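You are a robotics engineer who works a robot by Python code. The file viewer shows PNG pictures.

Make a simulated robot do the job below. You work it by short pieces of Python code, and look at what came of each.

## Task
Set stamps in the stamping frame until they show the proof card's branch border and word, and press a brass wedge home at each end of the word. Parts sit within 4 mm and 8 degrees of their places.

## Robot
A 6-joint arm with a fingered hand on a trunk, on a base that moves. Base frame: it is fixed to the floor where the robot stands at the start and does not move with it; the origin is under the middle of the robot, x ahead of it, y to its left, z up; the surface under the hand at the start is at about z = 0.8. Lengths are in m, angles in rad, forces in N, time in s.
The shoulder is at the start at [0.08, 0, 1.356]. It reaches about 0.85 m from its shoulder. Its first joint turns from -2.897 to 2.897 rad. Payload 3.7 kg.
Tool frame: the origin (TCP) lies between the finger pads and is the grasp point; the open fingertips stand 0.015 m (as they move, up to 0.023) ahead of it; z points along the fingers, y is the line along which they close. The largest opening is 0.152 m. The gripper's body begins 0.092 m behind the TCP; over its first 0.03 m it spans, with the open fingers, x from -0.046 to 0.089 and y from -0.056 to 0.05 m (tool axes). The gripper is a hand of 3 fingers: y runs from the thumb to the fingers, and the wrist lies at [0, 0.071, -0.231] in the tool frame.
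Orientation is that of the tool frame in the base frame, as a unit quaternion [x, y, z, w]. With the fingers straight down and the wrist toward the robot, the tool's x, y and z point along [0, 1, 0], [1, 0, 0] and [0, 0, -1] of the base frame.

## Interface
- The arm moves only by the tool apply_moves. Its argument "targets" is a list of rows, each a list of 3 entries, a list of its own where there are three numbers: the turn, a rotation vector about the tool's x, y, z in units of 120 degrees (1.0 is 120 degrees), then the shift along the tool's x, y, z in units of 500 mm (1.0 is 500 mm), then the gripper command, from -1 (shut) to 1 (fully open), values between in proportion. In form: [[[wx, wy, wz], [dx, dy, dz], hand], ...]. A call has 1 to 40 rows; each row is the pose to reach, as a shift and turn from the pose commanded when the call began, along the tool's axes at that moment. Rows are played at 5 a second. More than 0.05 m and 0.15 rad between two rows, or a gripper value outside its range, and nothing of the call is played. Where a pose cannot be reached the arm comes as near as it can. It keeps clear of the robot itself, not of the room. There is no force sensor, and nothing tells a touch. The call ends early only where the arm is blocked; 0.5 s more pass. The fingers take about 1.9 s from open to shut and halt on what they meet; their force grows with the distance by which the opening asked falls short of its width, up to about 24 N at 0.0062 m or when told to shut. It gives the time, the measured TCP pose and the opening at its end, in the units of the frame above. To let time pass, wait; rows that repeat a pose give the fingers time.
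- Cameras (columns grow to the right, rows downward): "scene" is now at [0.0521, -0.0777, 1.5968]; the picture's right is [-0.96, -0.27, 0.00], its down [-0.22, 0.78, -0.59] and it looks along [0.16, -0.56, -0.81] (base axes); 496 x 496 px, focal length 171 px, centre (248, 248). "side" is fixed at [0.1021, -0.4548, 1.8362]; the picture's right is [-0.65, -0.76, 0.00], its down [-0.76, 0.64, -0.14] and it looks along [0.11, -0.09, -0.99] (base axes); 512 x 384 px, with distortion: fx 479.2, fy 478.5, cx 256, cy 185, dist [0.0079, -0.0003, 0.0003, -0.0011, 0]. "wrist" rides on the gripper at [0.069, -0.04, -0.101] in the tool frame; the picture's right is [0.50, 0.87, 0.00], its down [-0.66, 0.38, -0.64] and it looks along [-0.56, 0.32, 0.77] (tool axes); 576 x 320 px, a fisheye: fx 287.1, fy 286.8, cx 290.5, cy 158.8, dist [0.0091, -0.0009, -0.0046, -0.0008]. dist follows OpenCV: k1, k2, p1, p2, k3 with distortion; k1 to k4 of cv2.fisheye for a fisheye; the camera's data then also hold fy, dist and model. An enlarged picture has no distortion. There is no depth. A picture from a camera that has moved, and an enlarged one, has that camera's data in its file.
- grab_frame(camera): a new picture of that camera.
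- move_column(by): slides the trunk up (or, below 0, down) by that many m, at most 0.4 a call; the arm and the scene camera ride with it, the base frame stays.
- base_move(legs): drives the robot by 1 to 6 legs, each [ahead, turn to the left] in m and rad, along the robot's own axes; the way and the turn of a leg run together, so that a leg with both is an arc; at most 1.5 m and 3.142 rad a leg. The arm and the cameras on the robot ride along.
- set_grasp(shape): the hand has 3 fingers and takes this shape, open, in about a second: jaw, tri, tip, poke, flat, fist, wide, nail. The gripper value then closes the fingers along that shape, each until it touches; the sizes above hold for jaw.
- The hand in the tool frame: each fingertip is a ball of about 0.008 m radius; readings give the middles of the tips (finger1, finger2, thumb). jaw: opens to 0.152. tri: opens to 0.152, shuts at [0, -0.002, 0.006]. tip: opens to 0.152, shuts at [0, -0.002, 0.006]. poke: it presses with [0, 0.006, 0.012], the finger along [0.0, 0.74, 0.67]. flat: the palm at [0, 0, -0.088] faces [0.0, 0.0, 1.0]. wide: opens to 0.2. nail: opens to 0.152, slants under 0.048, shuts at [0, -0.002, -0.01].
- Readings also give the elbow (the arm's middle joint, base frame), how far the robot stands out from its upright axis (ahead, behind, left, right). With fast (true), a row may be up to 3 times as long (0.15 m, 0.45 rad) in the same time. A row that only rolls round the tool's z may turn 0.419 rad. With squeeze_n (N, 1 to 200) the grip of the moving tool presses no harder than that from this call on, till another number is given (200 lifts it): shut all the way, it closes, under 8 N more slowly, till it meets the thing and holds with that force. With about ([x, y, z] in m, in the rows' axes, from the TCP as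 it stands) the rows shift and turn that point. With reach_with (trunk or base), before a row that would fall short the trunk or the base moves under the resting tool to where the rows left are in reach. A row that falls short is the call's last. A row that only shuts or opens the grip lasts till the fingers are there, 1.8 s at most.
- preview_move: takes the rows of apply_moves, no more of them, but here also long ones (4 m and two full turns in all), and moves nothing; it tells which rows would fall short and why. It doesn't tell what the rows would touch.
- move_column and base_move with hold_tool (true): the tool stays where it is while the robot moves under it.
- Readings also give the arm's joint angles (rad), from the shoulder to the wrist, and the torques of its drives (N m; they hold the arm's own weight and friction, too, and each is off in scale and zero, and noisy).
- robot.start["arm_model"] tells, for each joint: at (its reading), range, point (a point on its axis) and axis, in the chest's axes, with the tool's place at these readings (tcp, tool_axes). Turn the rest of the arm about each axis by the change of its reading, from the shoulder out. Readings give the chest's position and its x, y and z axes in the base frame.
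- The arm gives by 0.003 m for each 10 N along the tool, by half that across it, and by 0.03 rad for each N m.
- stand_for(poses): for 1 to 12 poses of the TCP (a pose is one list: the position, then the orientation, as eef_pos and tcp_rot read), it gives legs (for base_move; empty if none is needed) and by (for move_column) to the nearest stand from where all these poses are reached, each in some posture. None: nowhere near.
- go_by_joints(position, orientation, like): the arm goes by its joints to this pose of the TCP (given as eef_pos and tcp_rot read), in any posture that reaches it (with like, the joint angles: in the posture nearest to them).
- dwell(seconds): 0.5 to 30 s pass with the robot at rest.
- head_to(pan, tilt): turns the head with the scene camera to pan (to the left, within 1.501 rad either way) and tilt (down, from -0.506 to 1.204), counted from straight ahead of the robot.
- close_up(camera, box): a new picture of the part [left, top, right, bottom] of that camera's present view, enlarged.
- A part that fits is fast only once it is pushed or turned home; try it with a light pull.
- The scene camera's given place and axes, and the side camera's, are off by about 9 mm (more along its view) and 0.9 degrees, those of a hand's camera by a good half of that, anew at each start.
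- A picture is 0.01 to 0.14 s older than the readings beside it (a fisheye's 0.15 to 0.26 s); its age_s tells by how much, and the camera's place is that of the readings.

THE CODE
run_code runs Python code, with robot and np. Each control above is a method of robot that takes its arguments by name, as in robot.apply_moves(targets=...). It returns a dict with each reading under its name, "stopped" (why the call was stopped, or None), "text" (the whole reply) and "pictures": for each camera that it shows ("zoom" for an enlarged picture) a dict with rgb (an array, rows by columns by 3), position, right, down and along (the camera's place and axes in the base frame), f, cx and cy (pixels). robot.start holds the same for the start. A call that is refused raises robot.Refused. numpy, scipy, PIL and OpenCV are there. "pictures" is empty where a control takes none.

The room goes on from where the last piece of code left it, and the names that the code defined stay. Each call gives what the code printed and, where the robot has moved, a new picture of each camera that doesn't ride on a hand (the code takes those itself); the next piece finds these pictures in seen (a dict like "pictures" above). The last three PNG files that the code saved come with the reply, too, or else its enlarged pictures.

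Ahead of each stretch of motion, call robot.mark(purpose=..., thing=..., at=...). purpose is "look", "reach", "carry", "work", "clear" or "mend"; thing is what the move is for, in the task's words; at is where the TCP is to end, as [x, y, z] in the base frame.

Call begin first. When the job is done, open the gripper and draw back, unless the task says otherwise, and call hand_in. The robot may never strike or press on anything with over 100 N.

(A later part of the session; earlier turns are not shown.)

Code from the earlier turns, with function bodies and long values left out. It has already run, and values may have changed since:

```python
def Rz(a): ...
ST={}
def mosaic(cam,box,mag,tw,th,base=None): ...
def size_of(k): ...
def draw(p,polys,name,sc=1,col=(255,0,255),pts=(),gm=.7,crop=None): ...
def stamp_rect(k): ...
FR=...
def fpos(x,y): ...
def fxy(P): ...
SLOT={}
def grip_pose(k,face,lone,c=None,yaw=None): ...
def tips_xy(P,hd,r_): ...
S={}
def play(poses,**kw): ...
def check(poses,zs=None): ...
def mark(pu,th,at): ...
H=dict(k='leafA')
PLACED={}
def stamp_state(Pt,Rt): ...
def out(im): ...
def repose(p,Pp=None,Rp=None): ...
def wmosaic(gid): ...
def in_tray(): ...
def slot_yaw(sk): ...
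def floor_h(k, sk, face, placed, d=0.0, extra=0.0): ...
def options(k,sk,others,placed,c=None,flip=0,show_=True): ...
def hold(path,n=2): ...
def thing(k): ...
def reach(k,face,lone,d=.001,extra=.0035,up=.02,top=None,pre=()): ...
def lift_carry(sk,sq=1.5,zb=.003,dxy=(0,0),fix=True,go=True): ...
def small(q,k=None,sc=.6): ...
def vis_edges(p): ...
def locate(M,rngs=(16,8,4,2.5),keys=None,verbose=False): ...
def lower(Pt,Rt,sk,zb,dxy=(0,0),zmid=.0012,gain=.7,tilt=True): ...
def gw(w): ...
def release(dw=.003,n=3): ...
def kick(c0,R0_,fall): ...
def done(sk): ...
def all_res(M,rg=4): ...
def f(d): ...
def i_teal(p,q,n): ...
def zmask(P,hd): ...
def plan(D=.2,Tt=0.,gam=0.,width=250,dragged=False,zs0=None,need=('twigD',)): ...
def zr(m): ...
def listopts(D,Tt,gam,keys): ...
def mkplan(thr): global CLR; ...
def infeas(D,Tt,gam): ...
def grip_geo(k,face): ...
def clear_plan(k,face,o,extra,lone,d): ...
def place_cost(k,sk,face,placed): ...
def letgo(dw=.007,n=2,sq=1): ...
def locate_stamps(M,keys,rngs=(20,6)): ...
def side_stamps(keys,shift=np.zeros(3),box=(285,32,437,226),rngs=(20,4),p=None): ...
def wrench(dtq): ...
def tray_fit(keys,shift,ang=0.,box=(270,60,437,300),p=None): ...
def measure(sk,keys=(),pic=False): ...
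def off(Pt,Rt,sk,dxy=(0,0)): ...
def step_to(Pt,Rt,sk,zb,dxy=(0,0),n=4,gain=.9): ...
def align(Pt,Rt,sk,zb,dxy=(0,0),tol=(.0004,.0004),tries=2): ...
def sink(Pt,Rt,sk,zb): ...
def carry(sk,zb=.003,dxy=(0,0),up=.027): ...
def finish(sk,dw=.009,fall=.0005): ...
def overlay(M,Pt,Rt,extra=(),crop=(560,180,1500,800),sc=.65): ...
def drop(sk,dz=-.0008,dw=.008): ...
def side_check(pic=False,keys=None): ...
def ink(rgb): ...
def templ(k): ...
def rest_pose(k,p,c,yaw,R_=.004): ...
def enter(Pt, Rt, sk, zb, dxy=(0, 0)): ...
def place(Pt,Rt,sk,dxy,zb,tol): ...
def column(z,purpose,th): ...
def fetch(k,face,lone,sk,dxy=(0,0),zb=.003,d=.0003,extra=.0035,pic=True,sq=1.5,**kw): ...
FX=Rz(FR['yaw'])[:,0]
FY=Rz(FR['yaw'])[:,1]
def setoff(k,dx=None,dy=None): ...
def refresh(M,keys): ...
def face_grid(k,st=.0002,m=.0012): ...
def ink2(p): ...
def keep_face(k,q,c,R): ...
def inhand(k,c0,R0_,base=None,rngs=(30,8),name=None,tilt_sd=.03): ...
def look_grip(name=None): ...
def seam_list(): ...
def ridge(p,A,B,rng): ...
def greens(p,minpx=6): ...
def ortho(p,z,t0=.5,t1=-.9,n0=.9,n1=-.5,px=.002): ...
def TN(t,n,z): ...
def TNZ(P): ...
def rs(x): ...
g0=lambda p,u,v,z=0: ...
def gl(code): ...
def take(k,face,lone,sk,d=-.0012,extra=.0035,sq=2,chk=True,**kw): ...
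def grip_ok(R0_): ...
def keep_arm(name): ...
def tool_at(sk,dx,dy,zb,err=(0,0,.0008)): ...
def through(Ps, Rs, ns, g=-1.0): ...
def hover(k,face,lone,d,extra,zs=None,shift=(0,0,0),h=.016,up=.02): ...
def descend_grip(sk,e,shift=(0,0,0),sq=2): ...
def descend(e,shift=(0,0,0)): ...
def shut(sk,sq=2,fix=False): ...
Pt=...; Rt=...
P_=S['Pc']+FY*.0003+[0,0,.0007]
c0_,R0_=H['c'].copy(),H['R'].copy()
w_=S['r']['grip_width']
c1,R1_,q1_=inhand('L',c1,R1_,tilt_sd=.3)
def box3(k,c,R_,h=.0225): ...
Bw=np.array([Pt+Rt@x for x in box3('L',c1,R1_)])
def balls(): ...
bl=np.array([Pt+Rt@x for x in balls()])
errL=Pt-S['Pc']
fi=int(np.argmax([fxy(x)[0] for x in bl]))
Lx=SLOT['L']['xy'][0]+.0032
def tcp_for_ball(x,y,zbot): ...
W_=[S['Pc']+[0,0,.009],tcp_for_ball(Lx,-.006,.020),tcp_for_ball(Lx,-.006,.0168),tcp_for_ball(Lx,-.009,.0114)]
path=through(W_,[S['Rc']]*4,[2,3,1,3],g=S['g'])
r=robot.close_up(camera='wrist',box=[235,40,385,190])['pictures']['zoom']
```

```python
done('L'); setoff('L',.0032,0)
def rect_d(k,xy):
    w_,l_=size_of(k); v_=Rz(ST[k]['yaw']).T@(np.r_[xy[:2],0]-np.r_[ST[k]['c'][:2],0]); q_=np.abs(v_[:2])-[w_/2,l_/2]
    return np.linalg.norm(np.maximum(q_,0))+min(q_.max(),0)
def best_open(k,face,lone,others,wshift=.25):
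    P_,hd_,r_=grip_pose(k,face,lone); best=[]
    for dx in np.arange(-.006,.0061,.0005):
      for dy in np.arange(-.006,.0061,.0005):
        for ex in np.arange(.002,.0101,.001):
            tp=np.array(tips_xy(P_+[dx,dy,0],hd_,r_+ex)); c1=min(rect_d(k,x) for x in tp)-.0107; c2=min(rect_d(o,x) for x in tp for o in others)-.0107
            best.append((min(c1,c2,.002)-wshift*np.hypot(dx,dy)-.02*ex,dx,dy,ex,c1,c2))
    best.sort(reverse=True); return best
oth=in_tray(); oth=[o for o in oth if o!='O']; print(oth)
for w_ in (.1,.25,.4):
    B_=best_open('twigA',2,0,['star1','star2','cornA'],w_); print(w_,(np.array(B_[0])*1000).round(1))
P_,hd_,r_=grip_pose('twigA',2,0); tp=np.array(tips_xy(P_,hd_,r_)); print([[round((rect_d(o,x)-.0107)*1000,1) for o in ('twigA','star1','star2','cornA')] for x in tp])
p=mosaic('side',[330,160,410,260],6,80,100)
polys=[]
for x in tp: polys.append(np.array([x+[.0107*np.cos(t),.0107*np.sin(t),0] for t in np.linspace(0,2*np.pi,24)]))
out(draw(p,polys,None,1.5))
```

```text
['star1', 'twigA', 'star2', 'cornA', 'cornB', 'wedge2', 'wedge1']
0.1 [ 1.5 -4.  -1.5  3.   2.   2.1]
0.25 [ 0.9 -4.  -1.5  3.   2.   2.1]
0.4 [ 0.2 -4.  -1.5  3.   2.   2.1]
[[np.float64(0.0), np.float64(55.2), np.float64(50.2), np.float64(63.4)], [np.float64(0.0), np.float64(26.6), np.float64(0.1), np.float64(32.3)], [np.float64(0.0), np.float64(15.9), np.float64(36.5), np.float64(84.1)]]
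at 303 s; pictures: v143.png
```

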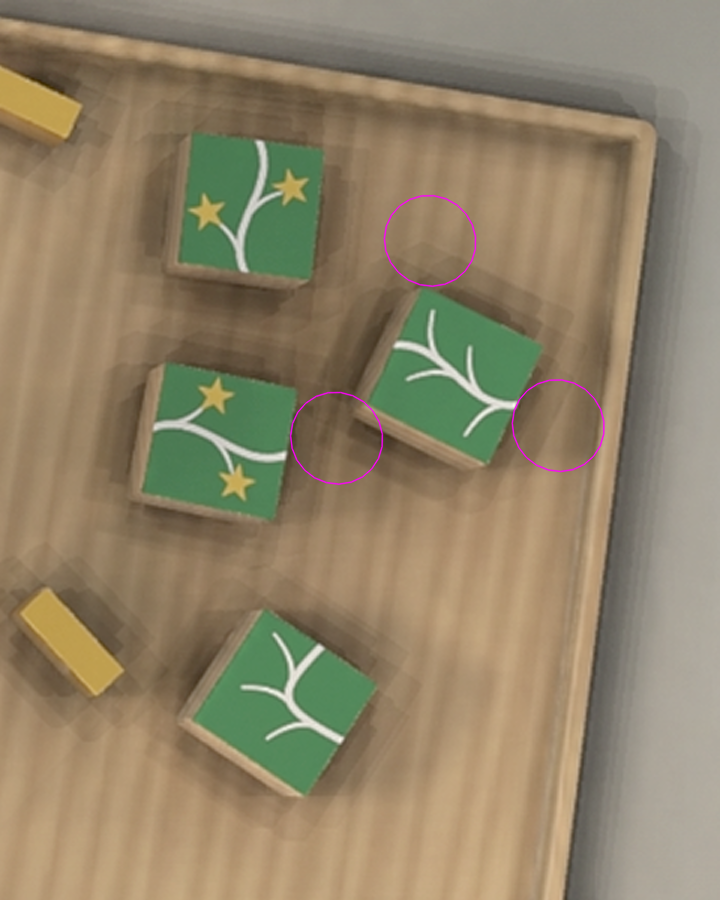

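```python
sk=(1,-1.5); shA=np.array([-.0036,-.0013,0])
e=hover('twigA',2,0,.0003,.0032,shift=shA); side_check()
assert np.abs(e).max()<.004
descend(e,shA); small(H['q'],sc=.6)
```

```text
rows 13 margin 0.310 q4 0.59 elbow z 0.968 step 0.20
t 305.8 P [ 0.0028 -0.7232  0.8495] err mm [-2.4  2.2 -0.6] rot err deg [-0.1  -0.05  0.1 ] q [ 0.658  1.     0.     0.595  0.668 -1.377  1.845] zs 1.2624 w 0.0437 tip r [30.4 29.9 30.2] z [6.8 5.8 6. ]
in hand twigA 4 e 0.03  c [-0.46 -2.26 18.29] tilt [ 0.15 -0.08] dyaw 0.17
stamp minus stored mm [ 1.79 -0.89  1.41]
side: leafA (-0.0,0.2;1.5), cornC (1.0,0.4;0.1), N (0.5,0.3;0.2), berryD (-0.1,0.1;-0.2), berryA (0.1,0.3;0.2), twigB (0.6,-0.1;0.3), berryC (0.0,-0.2;1.5), leafB (0.2,-0.8;-0.5), berryB (-0.3,-0.5;-0.1), twigD (-0.6,0.4;0.1), cornD (-0.5,-0.5;0.4), twigC (0.1,0.1;-0.1), E (2.3,0.3;-0.1), L (4.2,0.1;0.5)
t 307.3 P [ 0.0059 -0.7261  0.8355] err mm [-1.1  0.1  0. ] rot err deg [-0.1  -0.05  0.1 ] q [ 0.653  1.025  0.     0.487  0.681 -1.309  1.796] zs 1.2624 w 0.0437 tip r [30.4 29.9 30.2] z [6.8 5.8 6. ]
in hand twigA 4 e 0.03  c [0.14 0.68 4.3 ] tilt [ 0.15 -0.06] dyaw 0.00
stamp minus aim mm [-0.92  0.4  -0.6 ]
at 307 s; pictures: scene, side, v144.png
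```

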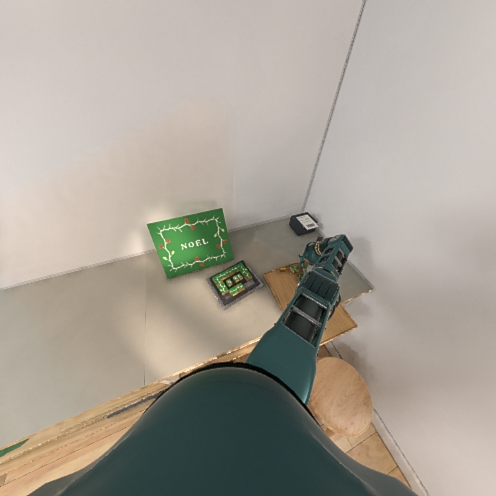

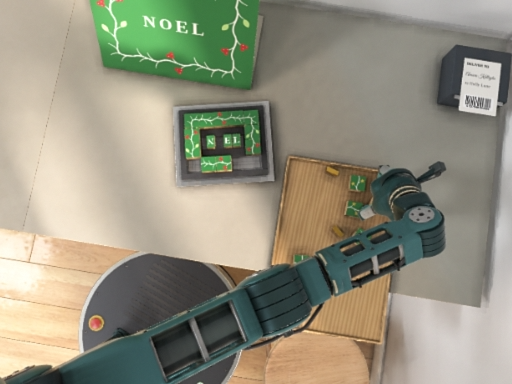

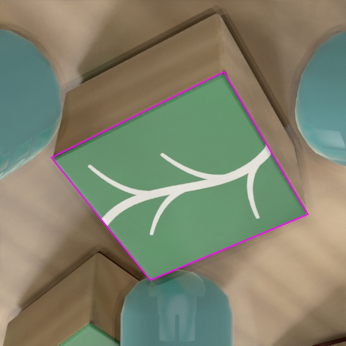

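```python
H['err']=np.array([.0015,.0009,-.0003]); ok=shut(sk,sq=2,fix=True); small(H['q'],sc=.6)
```

```text
t 308.9 P [ 0.0078 -0.7241  0.8349] err mm [-0.7  1.2 -0.3] rot err deg [-0.1  -0.05  0.1 ] q [ 0.651  1.014  0.     0.511  0.677 -1.318  1.806] zs 1.2624 w 0.034 tip r [25.8 25.2 26.1] z [6.2 5.1 6.1]
in hand twigA 4 e 0.02 ph 0.006 c [1.14 0.87 4.1 ] tilt [ 0.34 -0.3 ] dyaw 0.60
grip turn [-0.2 -0.2  0.6] tips [25.8 25.2 26.1] expected 26.4 ok
at 309 s; pictures: scene, side, v145.png
```

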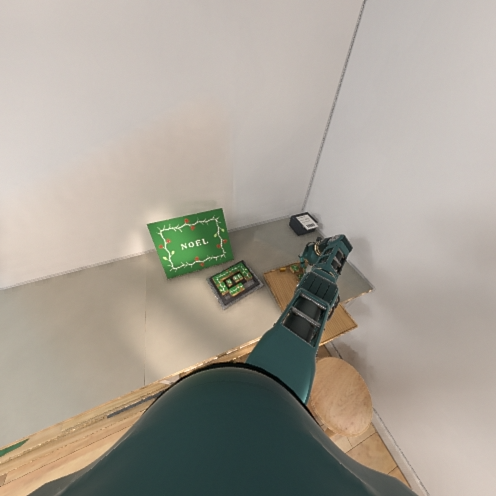

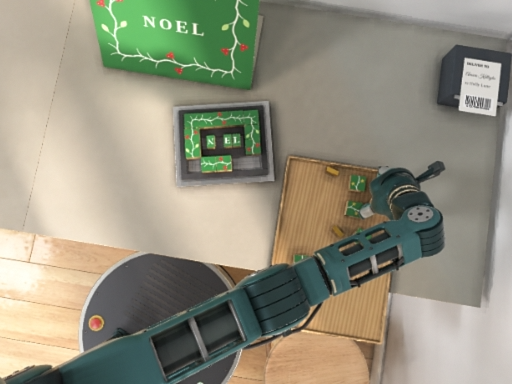

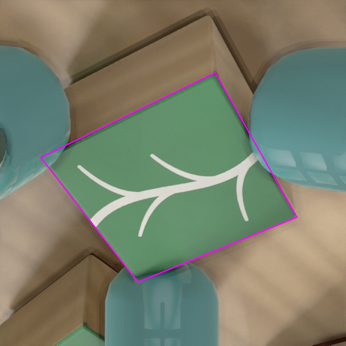

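```python
carry(sk,.0058,(.003,-.003)); Pt,Rt=measure(sk)
step_to(Pt,Rt,sk,.0018,(.0008,-.0001)); Pt,Rt=measure(sk,pic=True)
```

```text
rows 15 margin 0.094 q4 0.60 elbow z 0.967 step 0.24
t 312.4 P [ 0.2578 -0.5526  0.855 ] err mm [-0.3 -0.5 -0.6] rot err deg [ 0.09  0.08 -0.23] q [ 0.182  0.431  0.     1.738  0.702 -1.864  2.157] zs 1.2624 w 0.0344 tip r [25.8 25.5 26.1] z [6.2 6.3 6.1]
in hand twigA 4 e 0.07 ph 0.009 c [1.34 0.92 4.23] tilt [-0.02 -0.59] dyaw -0.15
locate 39 of 40 rms 0.58 sd mm [0.05 0.05 0.1 ]
bottom off slot mm [ 3.08 -2.84] top off [ 2.94 -2.58] over wall 4.71 yaw off -0.06 | tool-cmd mm [ 0.47 -0.03 -1.65] [ 0.09  0.16 -0.21]
t 314.1 P [ 0.2601 -0.5523  0.8518] err mm [-1.2 -0.4 -0.9] rot err deg [-0.07  0.2  -0.15] q [ 0.182  0.421  0.     1.738  0.709 -1.85   2.152] zs 1.2624 w 0.0338 tip r [25.8 25.5 26.1] z [6.2 6.3 6.1]
in hand twigA 4 e 0.09 ph 0.009 c [1.36 0.94 4.13] tilt [-0.22 -0.83] dyaw -0.01
locate 39 of 40 rms 0.58 sd mm [0.05 0.05 0.1 ]
bottom off slot mm [ 1.37 -1.09] top off [ 1.18 -1.05] over wall 2.14 yaw off -0.03 | tool-cmd mm [-0.53  0.27 -1.42] [-0.08  0.2  -0.19]
at 314 s; pictures: scene, side, v148.png
```

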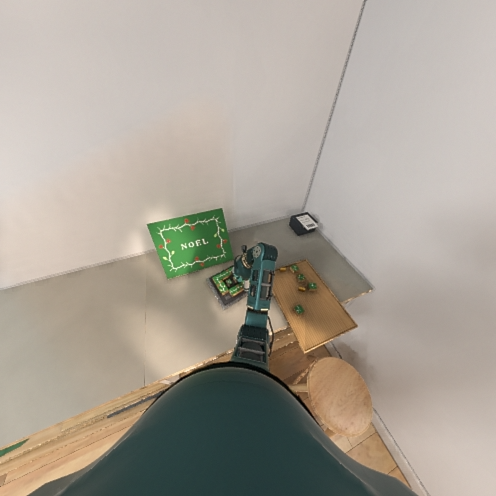

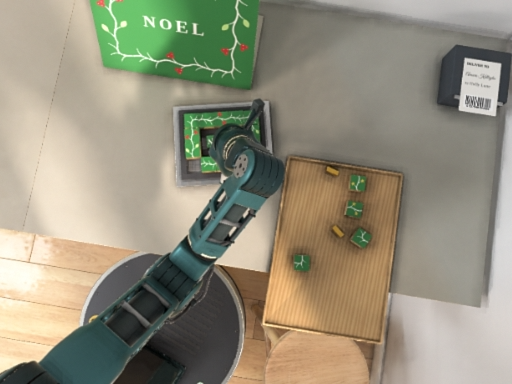

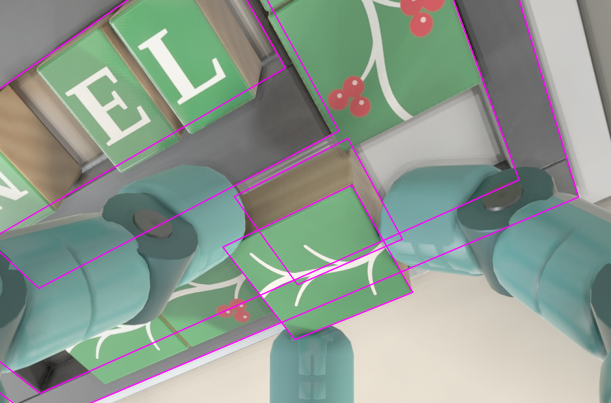

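```python
Pt,Rt,ok=place(Pt,Rt,sk,(.0006,0),-.003,(.0009,.00042)); print(ok); small(H['q'],sc=.6)
```

```text
t 315.4 P [ 0.2607 -0.5522  0.8506] err mm [-1.8 -0.2 -1.7] rot err deg [-0.39  0.05 -0.15] q [ 0.183  0.422  0.     1.73   0.716 -1.843  2.15 ] zs 1.2624 w 0.0348 tip r [25.8 26.2 26.1] z [6.2 6.1 6.1]
in hand twigA 4 e 0.09 ph 0.007 c [1.33 0.95 4.24] tilt [-0.29 -0.67] dyaw 0.13
locate 35 of 38 rms 0.63 sd mm [0.06 0.05 0.1 ]
bottom off slot mm [0.91 0.53] top off [0.88 0.41] over wall 1.04 yaw off -0.21 | tool-cmd mm [-0.38 -0.24 -1.97] [-0.21  0.13 -0.24]
t 316.7 P [ 0.261  -0.5516  0.8532] err mm [-1.3 -0.1  0.3] rot err deg [-0.39  0.05 -0.15] q [ 0.183  0.422  0.     1.737  0.717 -1.848  2.154] zs 1.2624 w 0.0339 tip r [25.8 25.5 26.1] z [6.2 6.8 6.1]
in hand twigA 4 e 0.12 ph 0.009 c [1.3  0.95 4.09] tilt [-0.88 -0.71] dyaw -0.08
locate 38 of 41 rms 0.73 sd mm [0.06 0.06 0.09]
bottom off slot mm [ 0.59 -0.11] top off [ 0.34 -0.33] over wall 2.94 yaw off -0.17 | tool-cmd mm [-0.42  0.04 -0.89] [-0.23  0.14 -0.26]
t 318.4 P [ 0.2623 -0.5506  0.8471] err mm [0.  0.9 0.1] rot err deg [-0.39  0.05 -0.15] q [ 0.183  0.414  0.     1.726  0.714 -1.834  2.142] zs 1.2624 w 0.0339 tip r [25.8 25.5 26.1] z [6.2 6.8 6.1]
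in hand twigA 4 e 0.06 ph 0.008 c [1.33 0.96 4.22] tilt [-0.18 -0.53] dyaw -0.01
locate 36 of 39 rms 0.65 sd mm [0.05 0.05 0.09]
bottom off slot mm [ 0.09 -0.54] top off [ 0.12 -0.67] over wall -3.13 yaw off -0.11 | tool-cmd mm [-0.55  0.45 -0.88] [-0.19  0.13 -0.22]
slip in hand mm [0.03 0.01 0.14]
True
at 318 s; pictures: scene, side, v152.png
```

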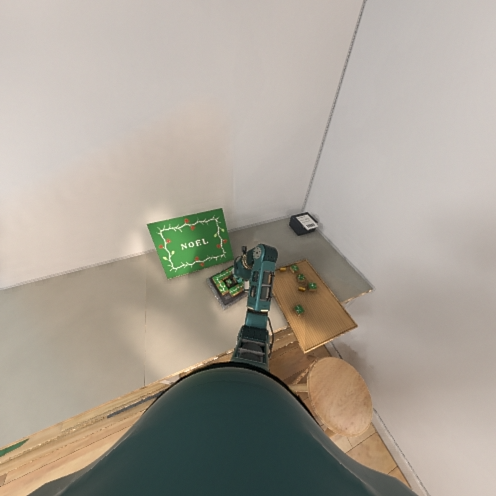

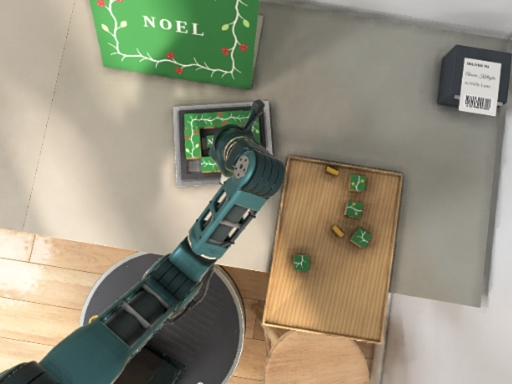

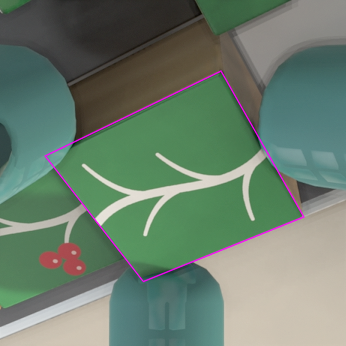

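```python
drop(sk,dz=0,dw=.006); done(sk)
oth=[o for o in in_tray() if o!='O']
for k_,s2 in (('cornA',(-2,-1.5)),('cornB',(2,-1.5))):
    options(k_,s2,[o for o in oth if o!=k_],PLACED)
```

```text
t 319.9 P [ 0.2623 -0.5506  0.8471] err mm [0.  0.9 0.1] rot err deg [-0.39  0.05 -0.15] q [ 0.183  0.414  0.     1.726  0.714 -1.834  2.142] zs 1.2624 w 0.0391 tip r [27.8 27.7 28.2] z [6.  6.5 6. ]
in hand twigA 4 e 0.12 ph 0.016 c [ 0.63  0.24 12.04] tilt [-0.14 -1.02] dyaw 0.36
moved in frame axes mm [-1.07  0.36 -7.8 ]
cornA (-2, -1.5) {'face': 1, 'lone': 1, 'psi': (91, 82), 'z1': (1.23, 1.34), 'z2': (1.33, 1.45), 'clear': -2.2, 'drop': 10.3}
cornA (-2, -1.5) {'face': 2, 'lone': 0, 'psi': (61, 52), 'z1': (1.15, 1.41), 'z2': (1.25, 1.45), 'clear': -6.3, 'drop': 10.7}
cornA (-2, -1.5) {'face': 3, 'lone': 2, 'psi': (31, 23), 'z1': (1.18, 1.45), 'z2': (1.26, 1.45), 'clear': -3.7, 'drop': 10.7}
cornB (2, -1.5) {'face': 0, 'lone': 1, 'psi': (122, 97), 'z1': (1.44, 1.45), 'z2': (1.34, 1.44), 'clear': 41.3, 'drop': 10.3}
cornB (2, -1.5) {'face': 1, 'lone': 0, 'psi': (92, 67), 'z1': (1.36, 1.45), 'z2': (1.24, 1.45), 'clear': 50.0, 'drop': 10.3}
cornB (2, -1.5) {'face': 2, 'lone': 2, 'psi': (62, 38), 'z1': (1.26, 1.45), 'z2': (1.23, 1.45), 'clear': 50.0, 'drop': 10.7}
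cornB (2, -1.5) {'face': 3, 'lone': 1, 'psi': (32, 8), 'z1': (1.26, 1.45), 'z2': (1.39, 1.45), 'clear': 41.8, 'drop': 10.7}
at 320 s; pictures: scene, side, v153.png
```

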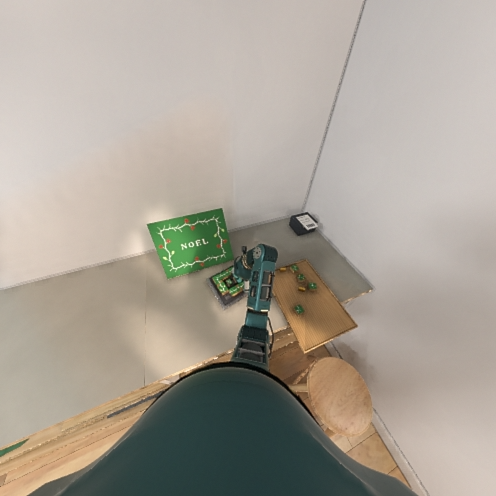

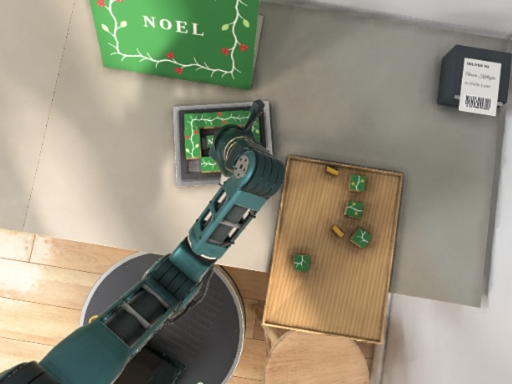

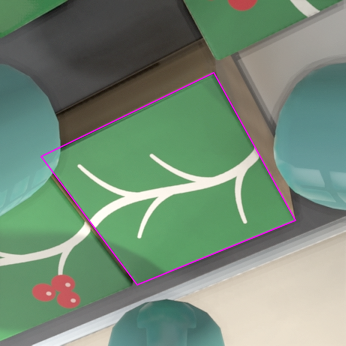

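```python
setoff('twigA',-.001,0)
B_=best_open('cornA',1,1,['star2','wedge2'],.25); print((np.array(B_[0])*1000).round(1))
P_,hd_,r_=grip_pose('cornA',1,1); tp=np.array(tips_xy(P_,hd_,r_)); print([[round((rect_d(o,x)-.0107)*1000,1) for o in ('cornA','star2','wedge2')] for x in tp])
p=mosaic('side',[320,190,400,270],6,80,80)
polys=[np.array([x+[.0107*np.cos(t),.0107*np.sin(t),0] for t in np.linspace(0,2*np.pi,24)]) for x in tp]+[stamp_rect('wedge2'),stamp_rect('star2'),stamp_rect('cornA')]
out(draw(p,polys,None,1.5))
```

```text
[ 1.5 -0.5  1.5  3.   2.4  2. ]
[[np.float64(0.0), np.float64(42.2), np.float64(61.2)], [np.float64(0.0), np.float64(54.3), np.float64(27.6)], [np.float64(0.0), np.float64(2.9), np.float64(25.9)]]
at 320 s; pictures: v154.png
```

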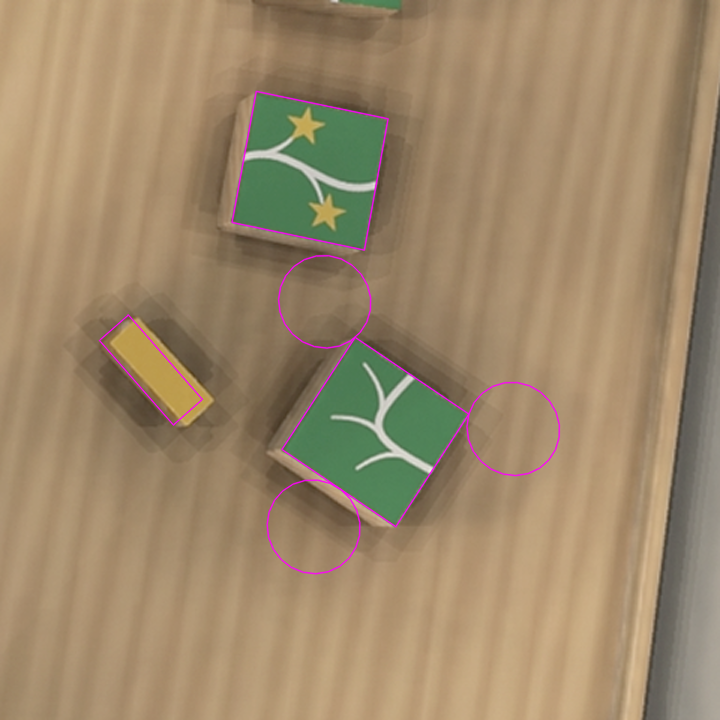

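```python
sk=(-2,-1.5); shA=np.array([-.0005,.0013,0])
e=hover('cornA',1,1,-.001,.003,shift=shA); side_check()
assert np.abs(e).max()<.004
descend(e,shA)
if abs(H['err'][2])<.0007 and np.abs(H['err']).max()<.002: ok=shut(sk)
small(H['q'],sc=.6)
```

```text
rows 12 margin 0.001 q4 1.01 elbow z 0.968 step 0.13
t 323.0 P [-0.0249 -0.6466  0.8512] err mm [-0.1  0.1 -0.2] rot err deg [-0.07  0.09  0.05] q [ 0.761  0.803  0.     1.012  0.724 -1.859  1.609] zs 1.2624 w 0.0425 tip r [30.5 30.7 30.3] z [7.  5.9 5.4]
in hand cornA 4 e 0.07  c [-1.58  0.72 19.43] tilt [0.08 0.03] dyaw 0.10
stamp minus stored mm [ 0.15 -0.45  1.57]
side: leafA (-0.0,0.2;1.5), cornC (1.0,0.4;0.2), N (0.5,0.3;0.3), berryD (-0.8,0.1;-0.2), berryA (0.1,0.3;0.2), twigB (0.6,-0.1;0.3), berryC (0.0,-0.2;1.5), leafB (0.2,-0.3;-0.8), berryB (-0.2,0.1;-0.8), twigD (-0.6,0.4;0.1), cornD (-0.5,-0.5;0.4), twigC (-0.2,0.1;-0.1), E (2.3,0.3;-0.1), L (4.2,0.1;0.5), twigA (-0.9,-0.4;-0.5)
t 324.5 P [-0.0229 -0.6468  0.8365] err mm [ 1.7  0.4 -0.4] rot err deg [-0.07  0.09  0.05] q [ 0.757  0.803  0.     0.963  0.716 -1.819  1.578] zs 1.2624 w 0.0425 tip r [30.5 30.7 30.3] z [7.  5.9 5.4]
in hand cornA 4 e 0.06  c [-2.26  2.27  6.46] tilt [ 0.04 -0.01] dyaw -0.01
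stamp minus aim mm [-1.17  0.59 -1.46]
at 325 s; pictures: scene, side, v155.png
```

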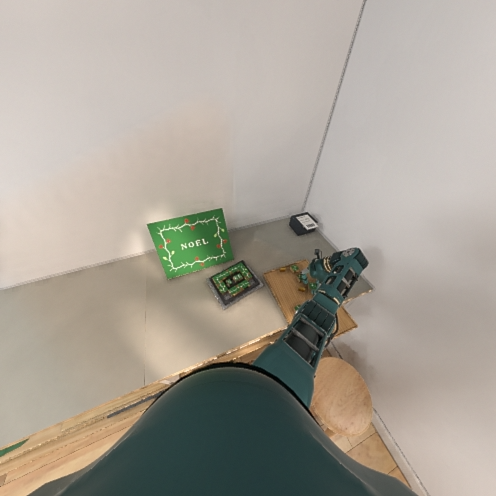

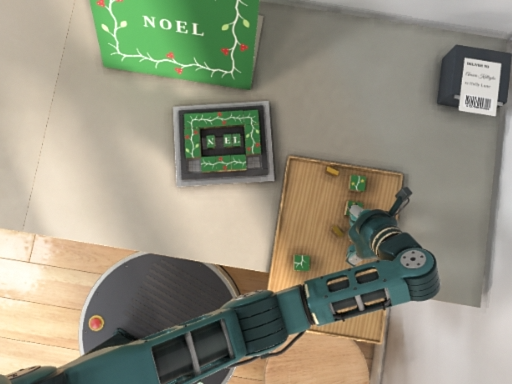

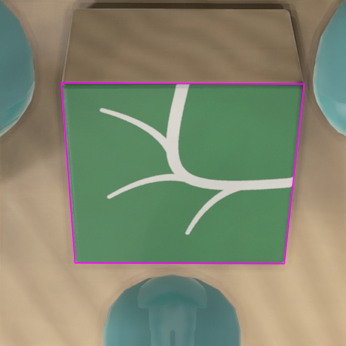

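```python
H['err']=np.array([-.0006,0,-.0011]); ok=shut(sk,sq=2,fix=True); small(H['q'],sc=.6)
```

```text
t 326.3 P [-0.0254 -0.6472  0.8354] err mm [-0.2 -0.  -0.4] rot err deg [-0.07  0.09  0.05] q [ 0.761  0.803  0.     0.958  0.714 -1.817  1.573] zs 1.2624 w 0.0331 tip r [27.2 24.8 23.9] z [5.7 5.9 6. ]
in hand cornA 4 e 0.08 ph 0.004 c [-1.03  1.26  4.44] tilt [ 0.57 -0.  ] dyaw 0.38
grip turn [ 0.  -0.5  0.4] tips [27.2 24.8 23.9] expected 26.4 ok
at 326 s; pictures: scene, side, v156.png
```

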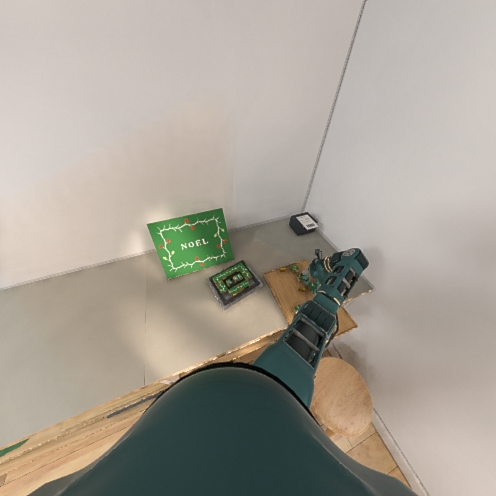

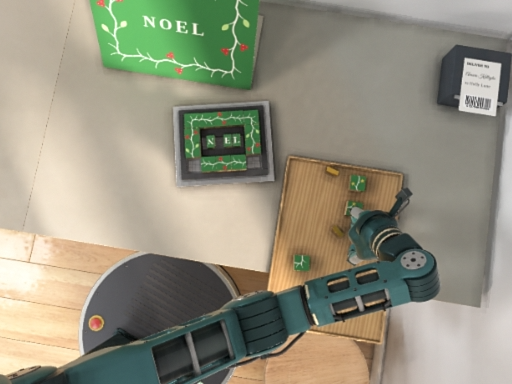

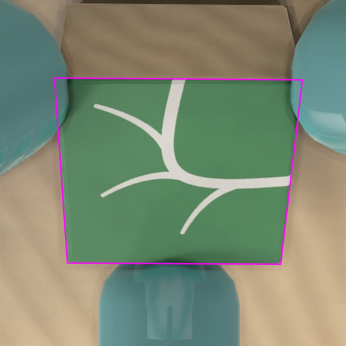

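```python
column(1.385,'carry','corner stamp')
carry(sk,.0035,(-.003,-.003),up=.001); Pt,Rt=measure(sk,pic=True)
```

```text
t 328.3 P [-0.0259 -0.6475  0.9581] err mm [-0.7 -0.3  1.3] rot err deg [0.   0.   0.05] q [ 0.761  0.805  0.     0.958  0.714 -1.819  1.574] zs 1.3834 w 0.0327 tip r [25.9 24.8 23.9] z [7.1 5.9 6. ]
rows 17 margin 0.042 q4 1.02 elbow z 1.062 step 0.11
t 332.2 P [ 0.3196 -0.4699  0.8557] err mm [0.1 1.9 2.1] rot err deg [ 0.1  -0.06 -0.02] q [-0.007  0.257  0.     1.532  0.717 -1.777  1.667] zs 1.3834 w 0.0335 tip r [26.8 24.8 24.5] z [5.5 5.9 6.9]
in hand cornA 4 e 0.02 ph 0.004 c [-1.    1.25  4.7 ] tilt [ 0.93 -0.13] dyaw -0.13
locate 32 of 34 rms 0.65 sd mm [0.06 0.09 0.14]
bottom off slot mm [-4.56 -4.04] top off [-4.38 -3.61] over wall 4.11 yaw off 0.11 | tool-cmd mm [0.33 1.48 0.16] [ 0.24  0.14 -0.02]
at 332 s; pictures: scene, side, v158.png
```

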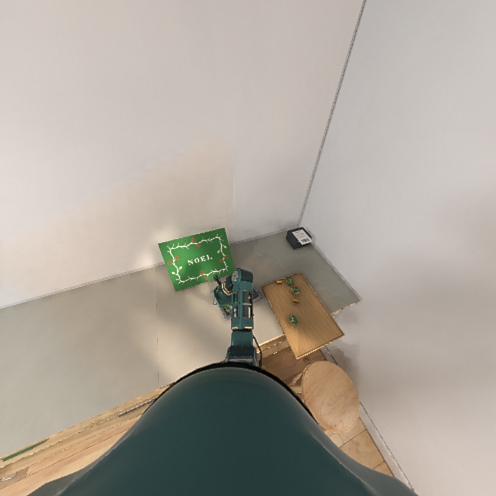

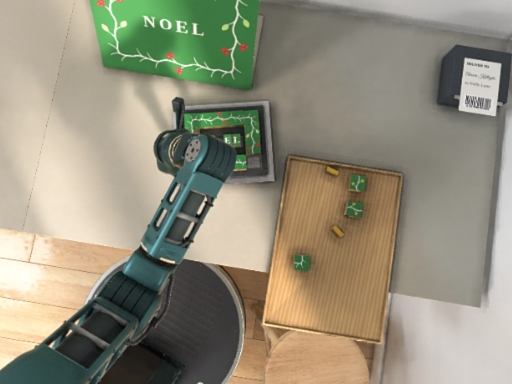

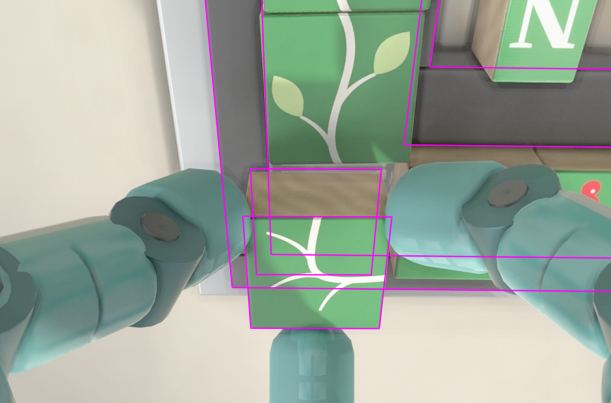

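```python
step_to(Pt,Rt,sk,.0018,(.0003,.0003)); Pt,Rt=measure(sk)
Pt,Rt,ok=place(Pt,Rt,sk,(.0002,.00025),-.0015,(.0005,.0005)); print(ok); small(H['q'],sc=.6)
```

```text
t 333.9 P [ 0.3206 -0.4774  0.853 ] err mm [0.8 0.4 1.6] rot err deg [0.05 0.05 0.08] q [-0.003  0.262  0.     1.517  0.716 -1.758  1.646] zs 1.3834 w 0.0326 tip r [26.8 24.8 24.5] z [5.5 5.9 6.9]
in hand cornA 4 e 0.07 ph 0.004 c [-0.99  1.34  4.94] tilt [0.29 0.11] dyaw -0.12
locate 33 of 35 rms 0.7 sd mm [0.06 0.07 0.14]
bottom off slot mm [0.28 1.15] top off [0.18 0.94] over wall 1.84 yaw off 0.21 | tool-cmd mm [0.97 1.28 0.43] [ 0.1   0.26 -0.04]
t 334.8 P [ 0.3189 -0.4771  0.8527] err mm [-0.3  0.4  1.5] rot err deg [-0.05 -0.05  0.08] q [-0.002  0.267  0.     1.508  0.716 -1.763  1.648] zs 1.3834 w 0.033 tip r [26.8 24.8 24.5] z [5.5 5.9 6.9]
in hand cornA 4 e 0.06 ph 0.005 c [-0.97  1.3   4.86] tilt [0.6  0.08] dyaw 0.03
locate 32 of 34 rms 0.73 sd mm [0.06 0.08 0.14]
bottom off slot mm [0.87 0.23] top off [0.95 0.29] over wall 1.74 yaw off 0.16 | tool-cmd mm [0.51 0.64 0.41] [ 0.13  0.14 -0.06]
t 335.7 P [ 0.3202 -0.4761  0.8537] err mm [0.5 0.8 2.5] rot err deg [-0.05 -0.05  0.08] q [-0.003  0.267  0.     1.51   0.716 -1.765  1.651] zs 1.3834 w 0.033 tip r [26.8 24.8 24.5] z [5.5 5.9 6.9]
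in hand cornA 4 e 0.07 ph 0.007 c [-0.93  1.33  4.88] tilt [0.54 0.15] dyaw -0.13
locate 33 of 34 rms 0.75 sd mm [0.06 0.08 0.15]
bottom off slot mm [-0.03  0.92] top off [0.04 0.96] over wall 2.69 yaw off 0.33 | tool-cmd mm [1.19 0.49 1.41] [ 0.11  0.19 -0.02]
False
at 336 s; pictures: scene, side, v162.png
```

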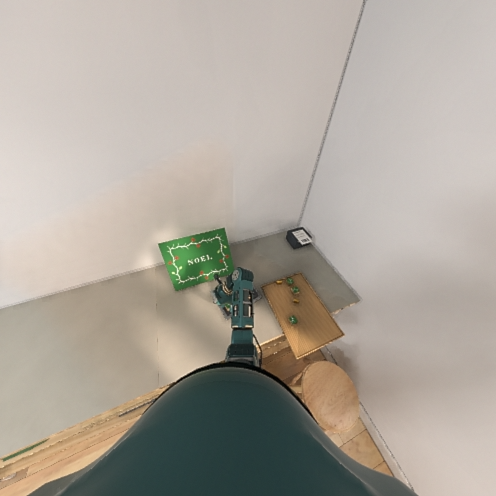

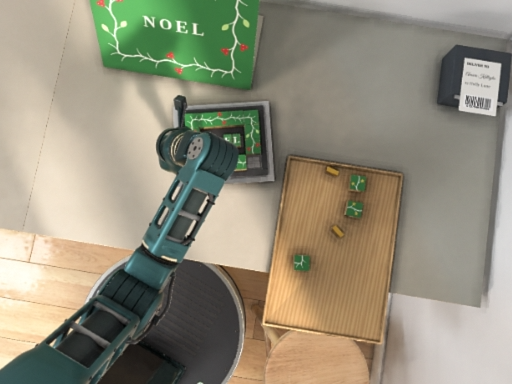

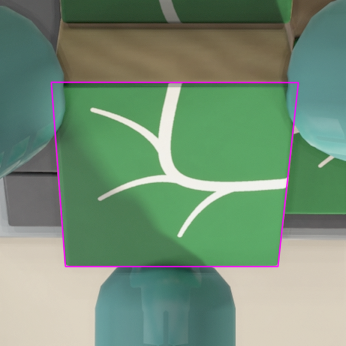

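```python
c0_=H['c'].copy(); Pt,Rt=enter(Pt,Rt,sk,-.0012,(.0001,.0006)); e_,z_,a_=off(Pt,Rt,sk); print('slip',(H['c']-c0_)*1000)
small(H['q'],sc=.6)
```

```text
t 337.4 P [ 0.3193 -0.4769  0.8493] err mm [-0. -0.  2.] rot err deg [-0.05 -0.05  0.37] q [-0.002  0.267  0.     1.494  0.714 -1.754  1.639] zs 1.3834 w 0.033 tip r [26.8 23.7 24.5] z [5.5 6.7 6.9]
in hand cornA 3 e 0.01 ph 0.004 c [-0.82  1.26  4.76] tilt [0.25 0.09] dyaw 0.06
locate 33 of 35 rms 0.77 sd mm [0.05 0.06 0.11]
bottom off slot mm [0.88 0.83] top off [0.87 0.76] over wall -1.51 yaw off 0.27 | tool-cmd mm [ 0.77 -0.05  0.99] [0.06 0.16 0.27]
slip [ 0.1101 -0.0644 -0.1194]
at 337 s; pictures: scene, side, v164.png
```

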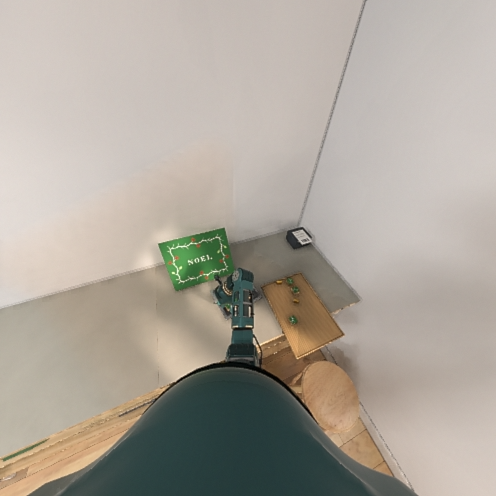

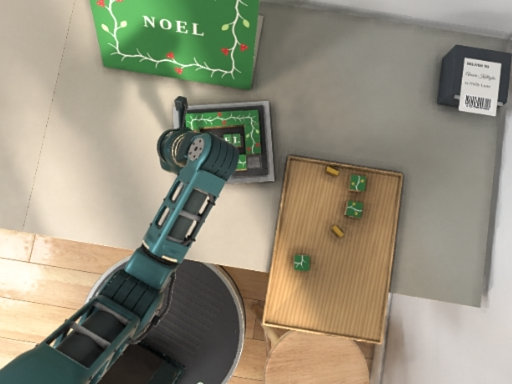

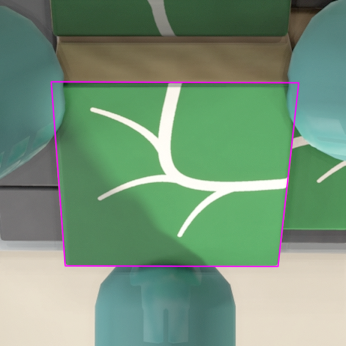

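```python
P_=S['Pc']-FX*.0008-FY*.0002; mark('carry',thing(H['k']),P_); play([(P_,S['Rc'],-1.)]*3); Pt,Rt=measure(sk)
e_,z_,a_=off(Pt,Rt,sk)
if -.0005<e_[0]<.0004 and e_[1]>-.0004 and z_<-.0005: drop(sk,dz=0,dw=.007); done(sk)
else: small(H['q'],sc=.6)
```

```text
t 338.5 P [ 0.3208 -0.4768  0.851 ] err mm [ 1.2 -0.7  3.7] rot err deg [-0.05 -0.05  0.37] q [-0.005  0.264  0.     1.499  0.714 -1.752  1.642] zs 1.3834 w 0.0334 tip r [26.8 25.  24.5] z [5.5 6.2 6.9]
in hand cornA 4 e 0.02 ph 0.005 c [-0.73  1.26  4.67] tilt [ 1.06 -0.32] dyaw -0.04
locate 32 of 35 rms 0.75 sd mm [0.05 0.06 0.11]
bottom off slot mm [-0.48  0.38] top off [-0.47  0.66] over wall -1.55 yaw off 0.28 | tool-cmd mm [1.13 0.39 0.85] [0.07 0.14 0.25]
t 340.0 P [ 0.3208 -0.4769  0.8511] err mm [ 1.2 -0.8  3.8] rot err deg [-0.05 -0.05  0.37] q [-0.005  0.264  0.     1.499  0.714 -1.752  1.642] zs 1.3834 w 0.0388 tip r [29.5 27.5 28.2] z [5.5 5.5 7.1]
in hand cornA 4 e 0.05 ph 0.013 c [-1.01  2.09 14.79] tilt [ 0.56 -0.26] dyaw 1.93
moved in frame axes mm [  0.62  -0.56 -10.13]
at 340 s; pictures: scene, side, v166.png
```

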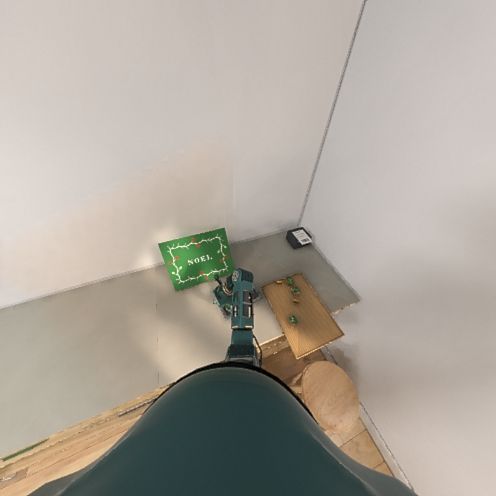

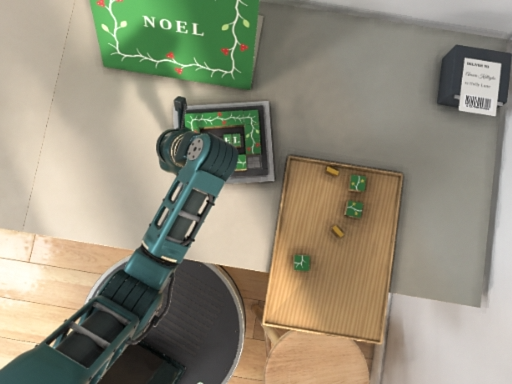

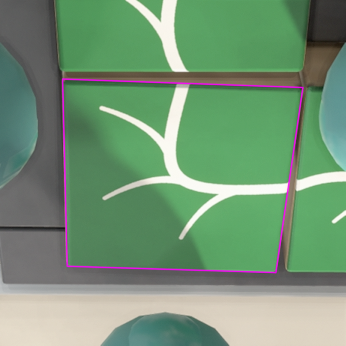

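```python
sk=(2,-1.5)
reach('cornB',1,0,d=-.0010,extra=.0035); side_check(); small(H['q'],sc=.6)
```

```text
clear 50.0 psi 92
rows 15 margin 0.059 q4 1.41 elbow z 1.056 step 0.11
t 343.1 P [ 0.0198 -0.5134  0.8376] err mm [0.7 0.2 2.2] rot err deg [-0.32  0.04  0.16] q [ 0.791  0.288  0.     1.422  0.705 -1.815  1.491] zs 1.3834 w 0.0427 tip r [31.2 30.7 31.4] z [6.  7.4 7.5]
in hand cornB 4 e 0.10  c [4.18 3.08 6.96] tilt [ 0.05 -0.14] dyaw 0.07
stamp minus aim mm [-1.48 -0.75 -1.96]
side: leafA (0.2,1.1;0.6), cornC (1.0,0.4;0.1), N (0.5,0.3;0.2), berryD (-0.1,0.0;0.1), berryA (0.1,0.3;0.2), twigB (0.6,-0.1;0.3), berryC (-0.0,0.6;0.6), leafB (0.2,-0.3;-0.8), berryB (-0.2,0.1;-0.7), twigD (-0.6,0.4;0.1), cornD (-0.5,-0.5;0.4), twigC (0.5,-0.0;0.3), E (2.3,0.3;-0.1), L (4.2,0.1;0.5), twigA (-0.6,-0.4;-0.2), cornA (0.2,0.1;-1.6)
at 343 s; pictures: scene, side, v167.png
```

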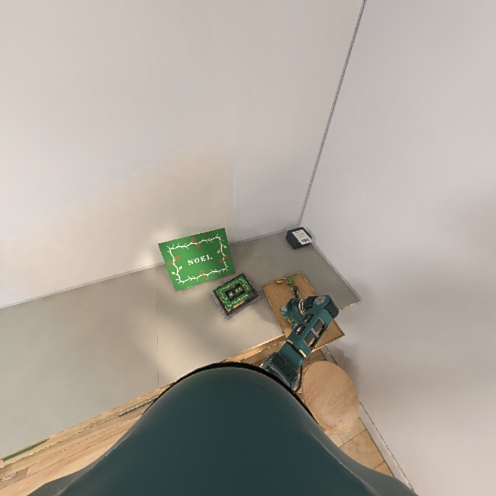

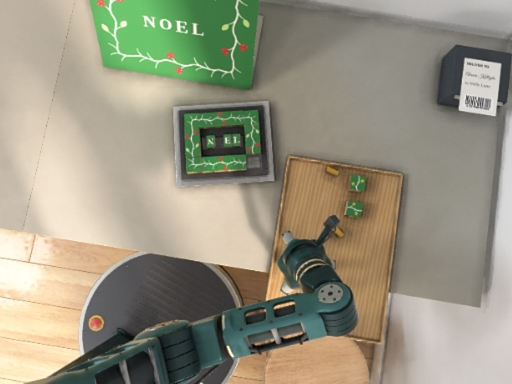

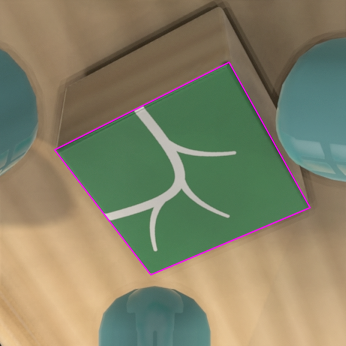

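```python
H['err']=np.array([-.001,-.0005,-.0011]); ok=shut(sk,sq=2,fix=True)
if ok and 3.9<H['c'][2]*1000<5.8:
    keep_arm('s6'); carry(sk,.003,(.003,-.003)); Pt,Rt=measure(sk,pic=True)
else: small(H['q'],sc=.6)
```

```text
t 344.8 P [ 0.0181 -0.5137  0.8373] err mm [-0.   0.4  3. ] rot err deg [-0.32  0.04  0.16] q [ 0.794  0.291  0.     1.412  0.703 -1.813  1.484] zs 1.3834 w 0.0348 tip r [25.5 26.1 25.5] z [5.4 5.5 5.7]
in hand cornB 4 e 0.13 ph 0.007 c [2.14 2.06 5.56] tilt [-0.29 -0.37] dyaw -1.76
grip turn [-0.2  0.3 -1.8] tips [25.5 26.1 25.5] expected 26.4 ok
rows 14 margin 0.113 q4 1.31 elbow z 1.067 step 0.09
t 348.0 P [ 0.2397 -0.5762  0.8549] err mm [-0.7  0.8  0.6] rot err deg [-0.1  -0.24 -0.13] q [ 0.234  0.396  0.     1.314  0.675 -1.513  1.859] zs 1.3834 w 0.0342 tip r [25.5 26.1 25.5] z [5.4 5.5 5.7]
in hand cornB 4 e 0.14 ph 0.006 c [2.28 1.98 6.14] tilt [ 1.46 -1.23] dyaw -0.10
locate 35 of 35 rms 0.44 sd mm [0.08 0.07 0.12]
bottom off slot mm [ 2.31 -4.02] top off [ 2.59 -3.39] over wall 2.92 yaw off 0.02 | tool-cmd mm [-0.14  0.71 -0.2 ] [-0.05 -0.13 -0.09]
at 348 s; pictures: scene, side, v169.png
```

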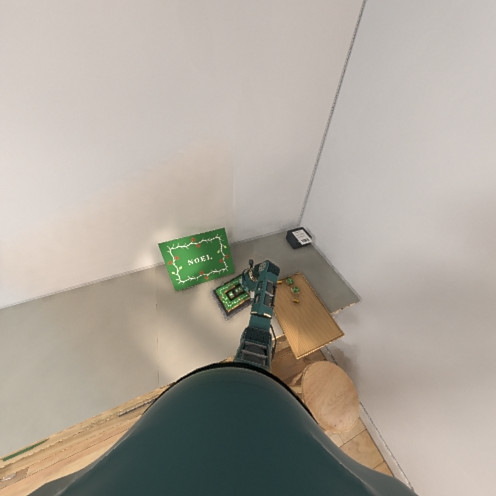

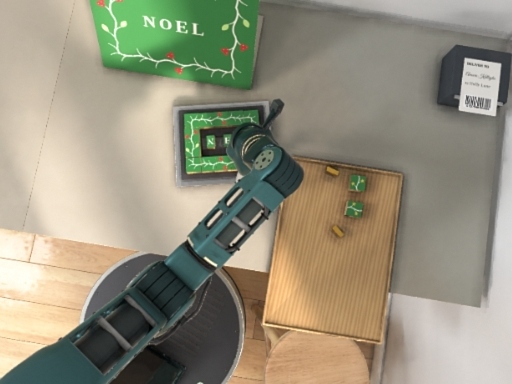

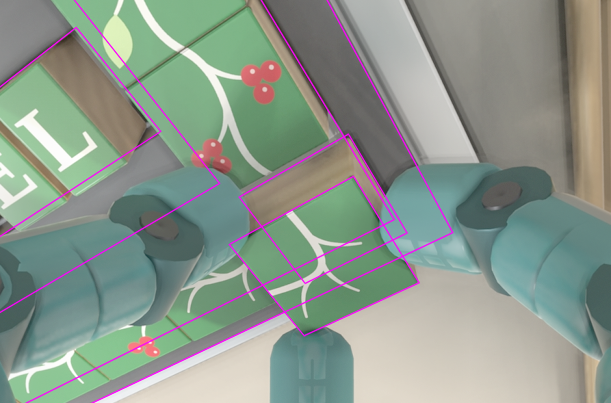

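```python
step_to(Pt,Rt,sk,.0018,(-.0004,.0002)); Pt,Rt=measure(sk)
e_,z_,a_=off(Pt,Rt,sk); tl=np.degrees(np.arccos(stamp_state(Pt,Rt)[1][2,2]))
if -.0013<e_[0]<.0002 and -.0002<e_[1]<.0005 and tl<1.2: Pt,Rt=sink(Pt,Rt,sk,-.0018)
small(H['q'],sc=.6)
```

```text
t 349.3 P [ 0.2448 -0.5762  0.8545] err mm [-0.2  0.4  1.4] rot err deg [ 0.23  0.06 -0.13] q [ 0.225  0.384  0.     1.332  0.679 -1.494  1.857] zs 1.3834 w 0.0341 tip r [25.5 26.1 25.5] z [5.4 5.5 5.7]
in hand cornB 4 e 0.13 ph 0.006 c [2.27 2.   5.74] tilt [ 0.54 -1.11] dyaw 0.10
locate 36 of 36 rms 0.58 sd mm [0.08 0.08 0.14]
bottom off slot mm [0.21 0.71] top off [-0.06  0.7 ] over wall 3.10 yaw off -0.20 | tool-cmd mm [0.08 0.15 0.69] [ 0.13  0.16 -0.2 ]
at 349 s; pictures: scene, side, v171.png
```

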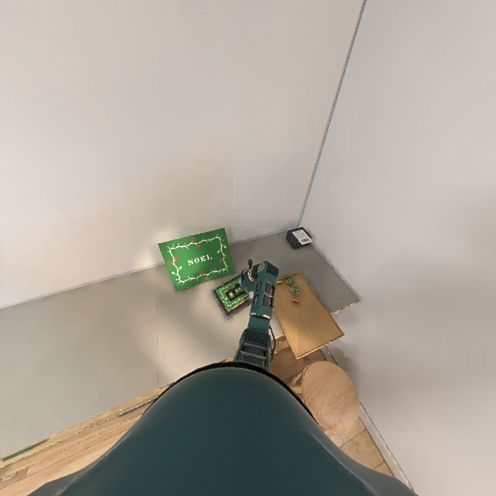

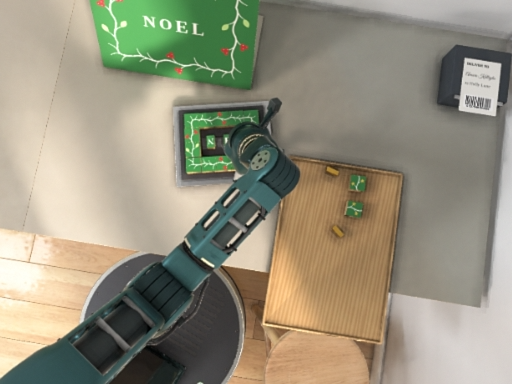

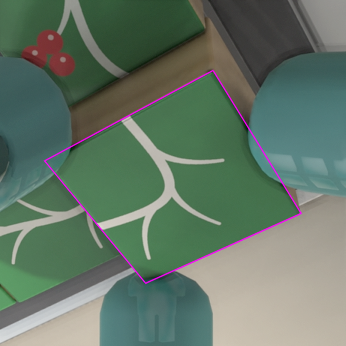

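```python
c0_=H['c'].copy(); Pt,Rt=enter(Pt,Rt,sk,-.0018,(-.0004,.0003)); e_,z_,a_=off(Pt,Rt,sk); print('slip',(H['c']-c0_)*1000)
if z_<-.0008 and abs((H['c']-c0_)[2])<.0006 and not (e_[0]<-.0005 and e_[1]>.0005): drop(sk,dz=0,dw=.007); done(sk)
else: small(H['q'],sc=.6)
```

```text
t 350.8 P [ 0.2456 -0.5768  0.8491] err mm [ 0.7 -0.6  0.8] rot err deg [-0.18 -0.09 -0.12] q [ 0.23   0.384  0.     1.307  0.689 -1.48   1.841] zs 1.3834 w 0.0341 tip r [25.5 26.1 25.5] z [5.4 5.5 5.7]
in hand cornB 3 e 0.05 ph 0.005 c [2.25 1.95 5.79] tilt [ 0.73 -0.97] dyaw -0.04
locate 34 of 34 rms 0.62 sd mm [0.08 0.08 0.14]
bottom off slot mm [-0.25  0.72] top off [-0.25  0.62] over wall -2.33 yaw off -0.13 | tool-cmd mm [ 0.17 -0.16  0.21] [-0.13  0.07 -0.17]
slip [-0.0158 -0.0503  0.047 ]
t 352.4 P [ 0.2456 -0.5768  0.8492] err mm [ 0.7 -0.6  0.9] rot err deg [-0.18 -0.09 -0.12] q [ 0.23   0.384  0.     1.309  0.689 -1.48   1.841] zs 1.3834 w 0.0395 tip r [28.8 27.9 29.6] z [6.8 7.2 6.9]
in hand cornB 4 e 0.10 ph 0.014 c [ 1.75  3.08 14.52] tilt [ 0.78 -1.29] dyaw 1.00
moved in frame axes mm [ 0.1  -1.01 -8.76]
at 352 s; pictures: scene, side, v173.png
```

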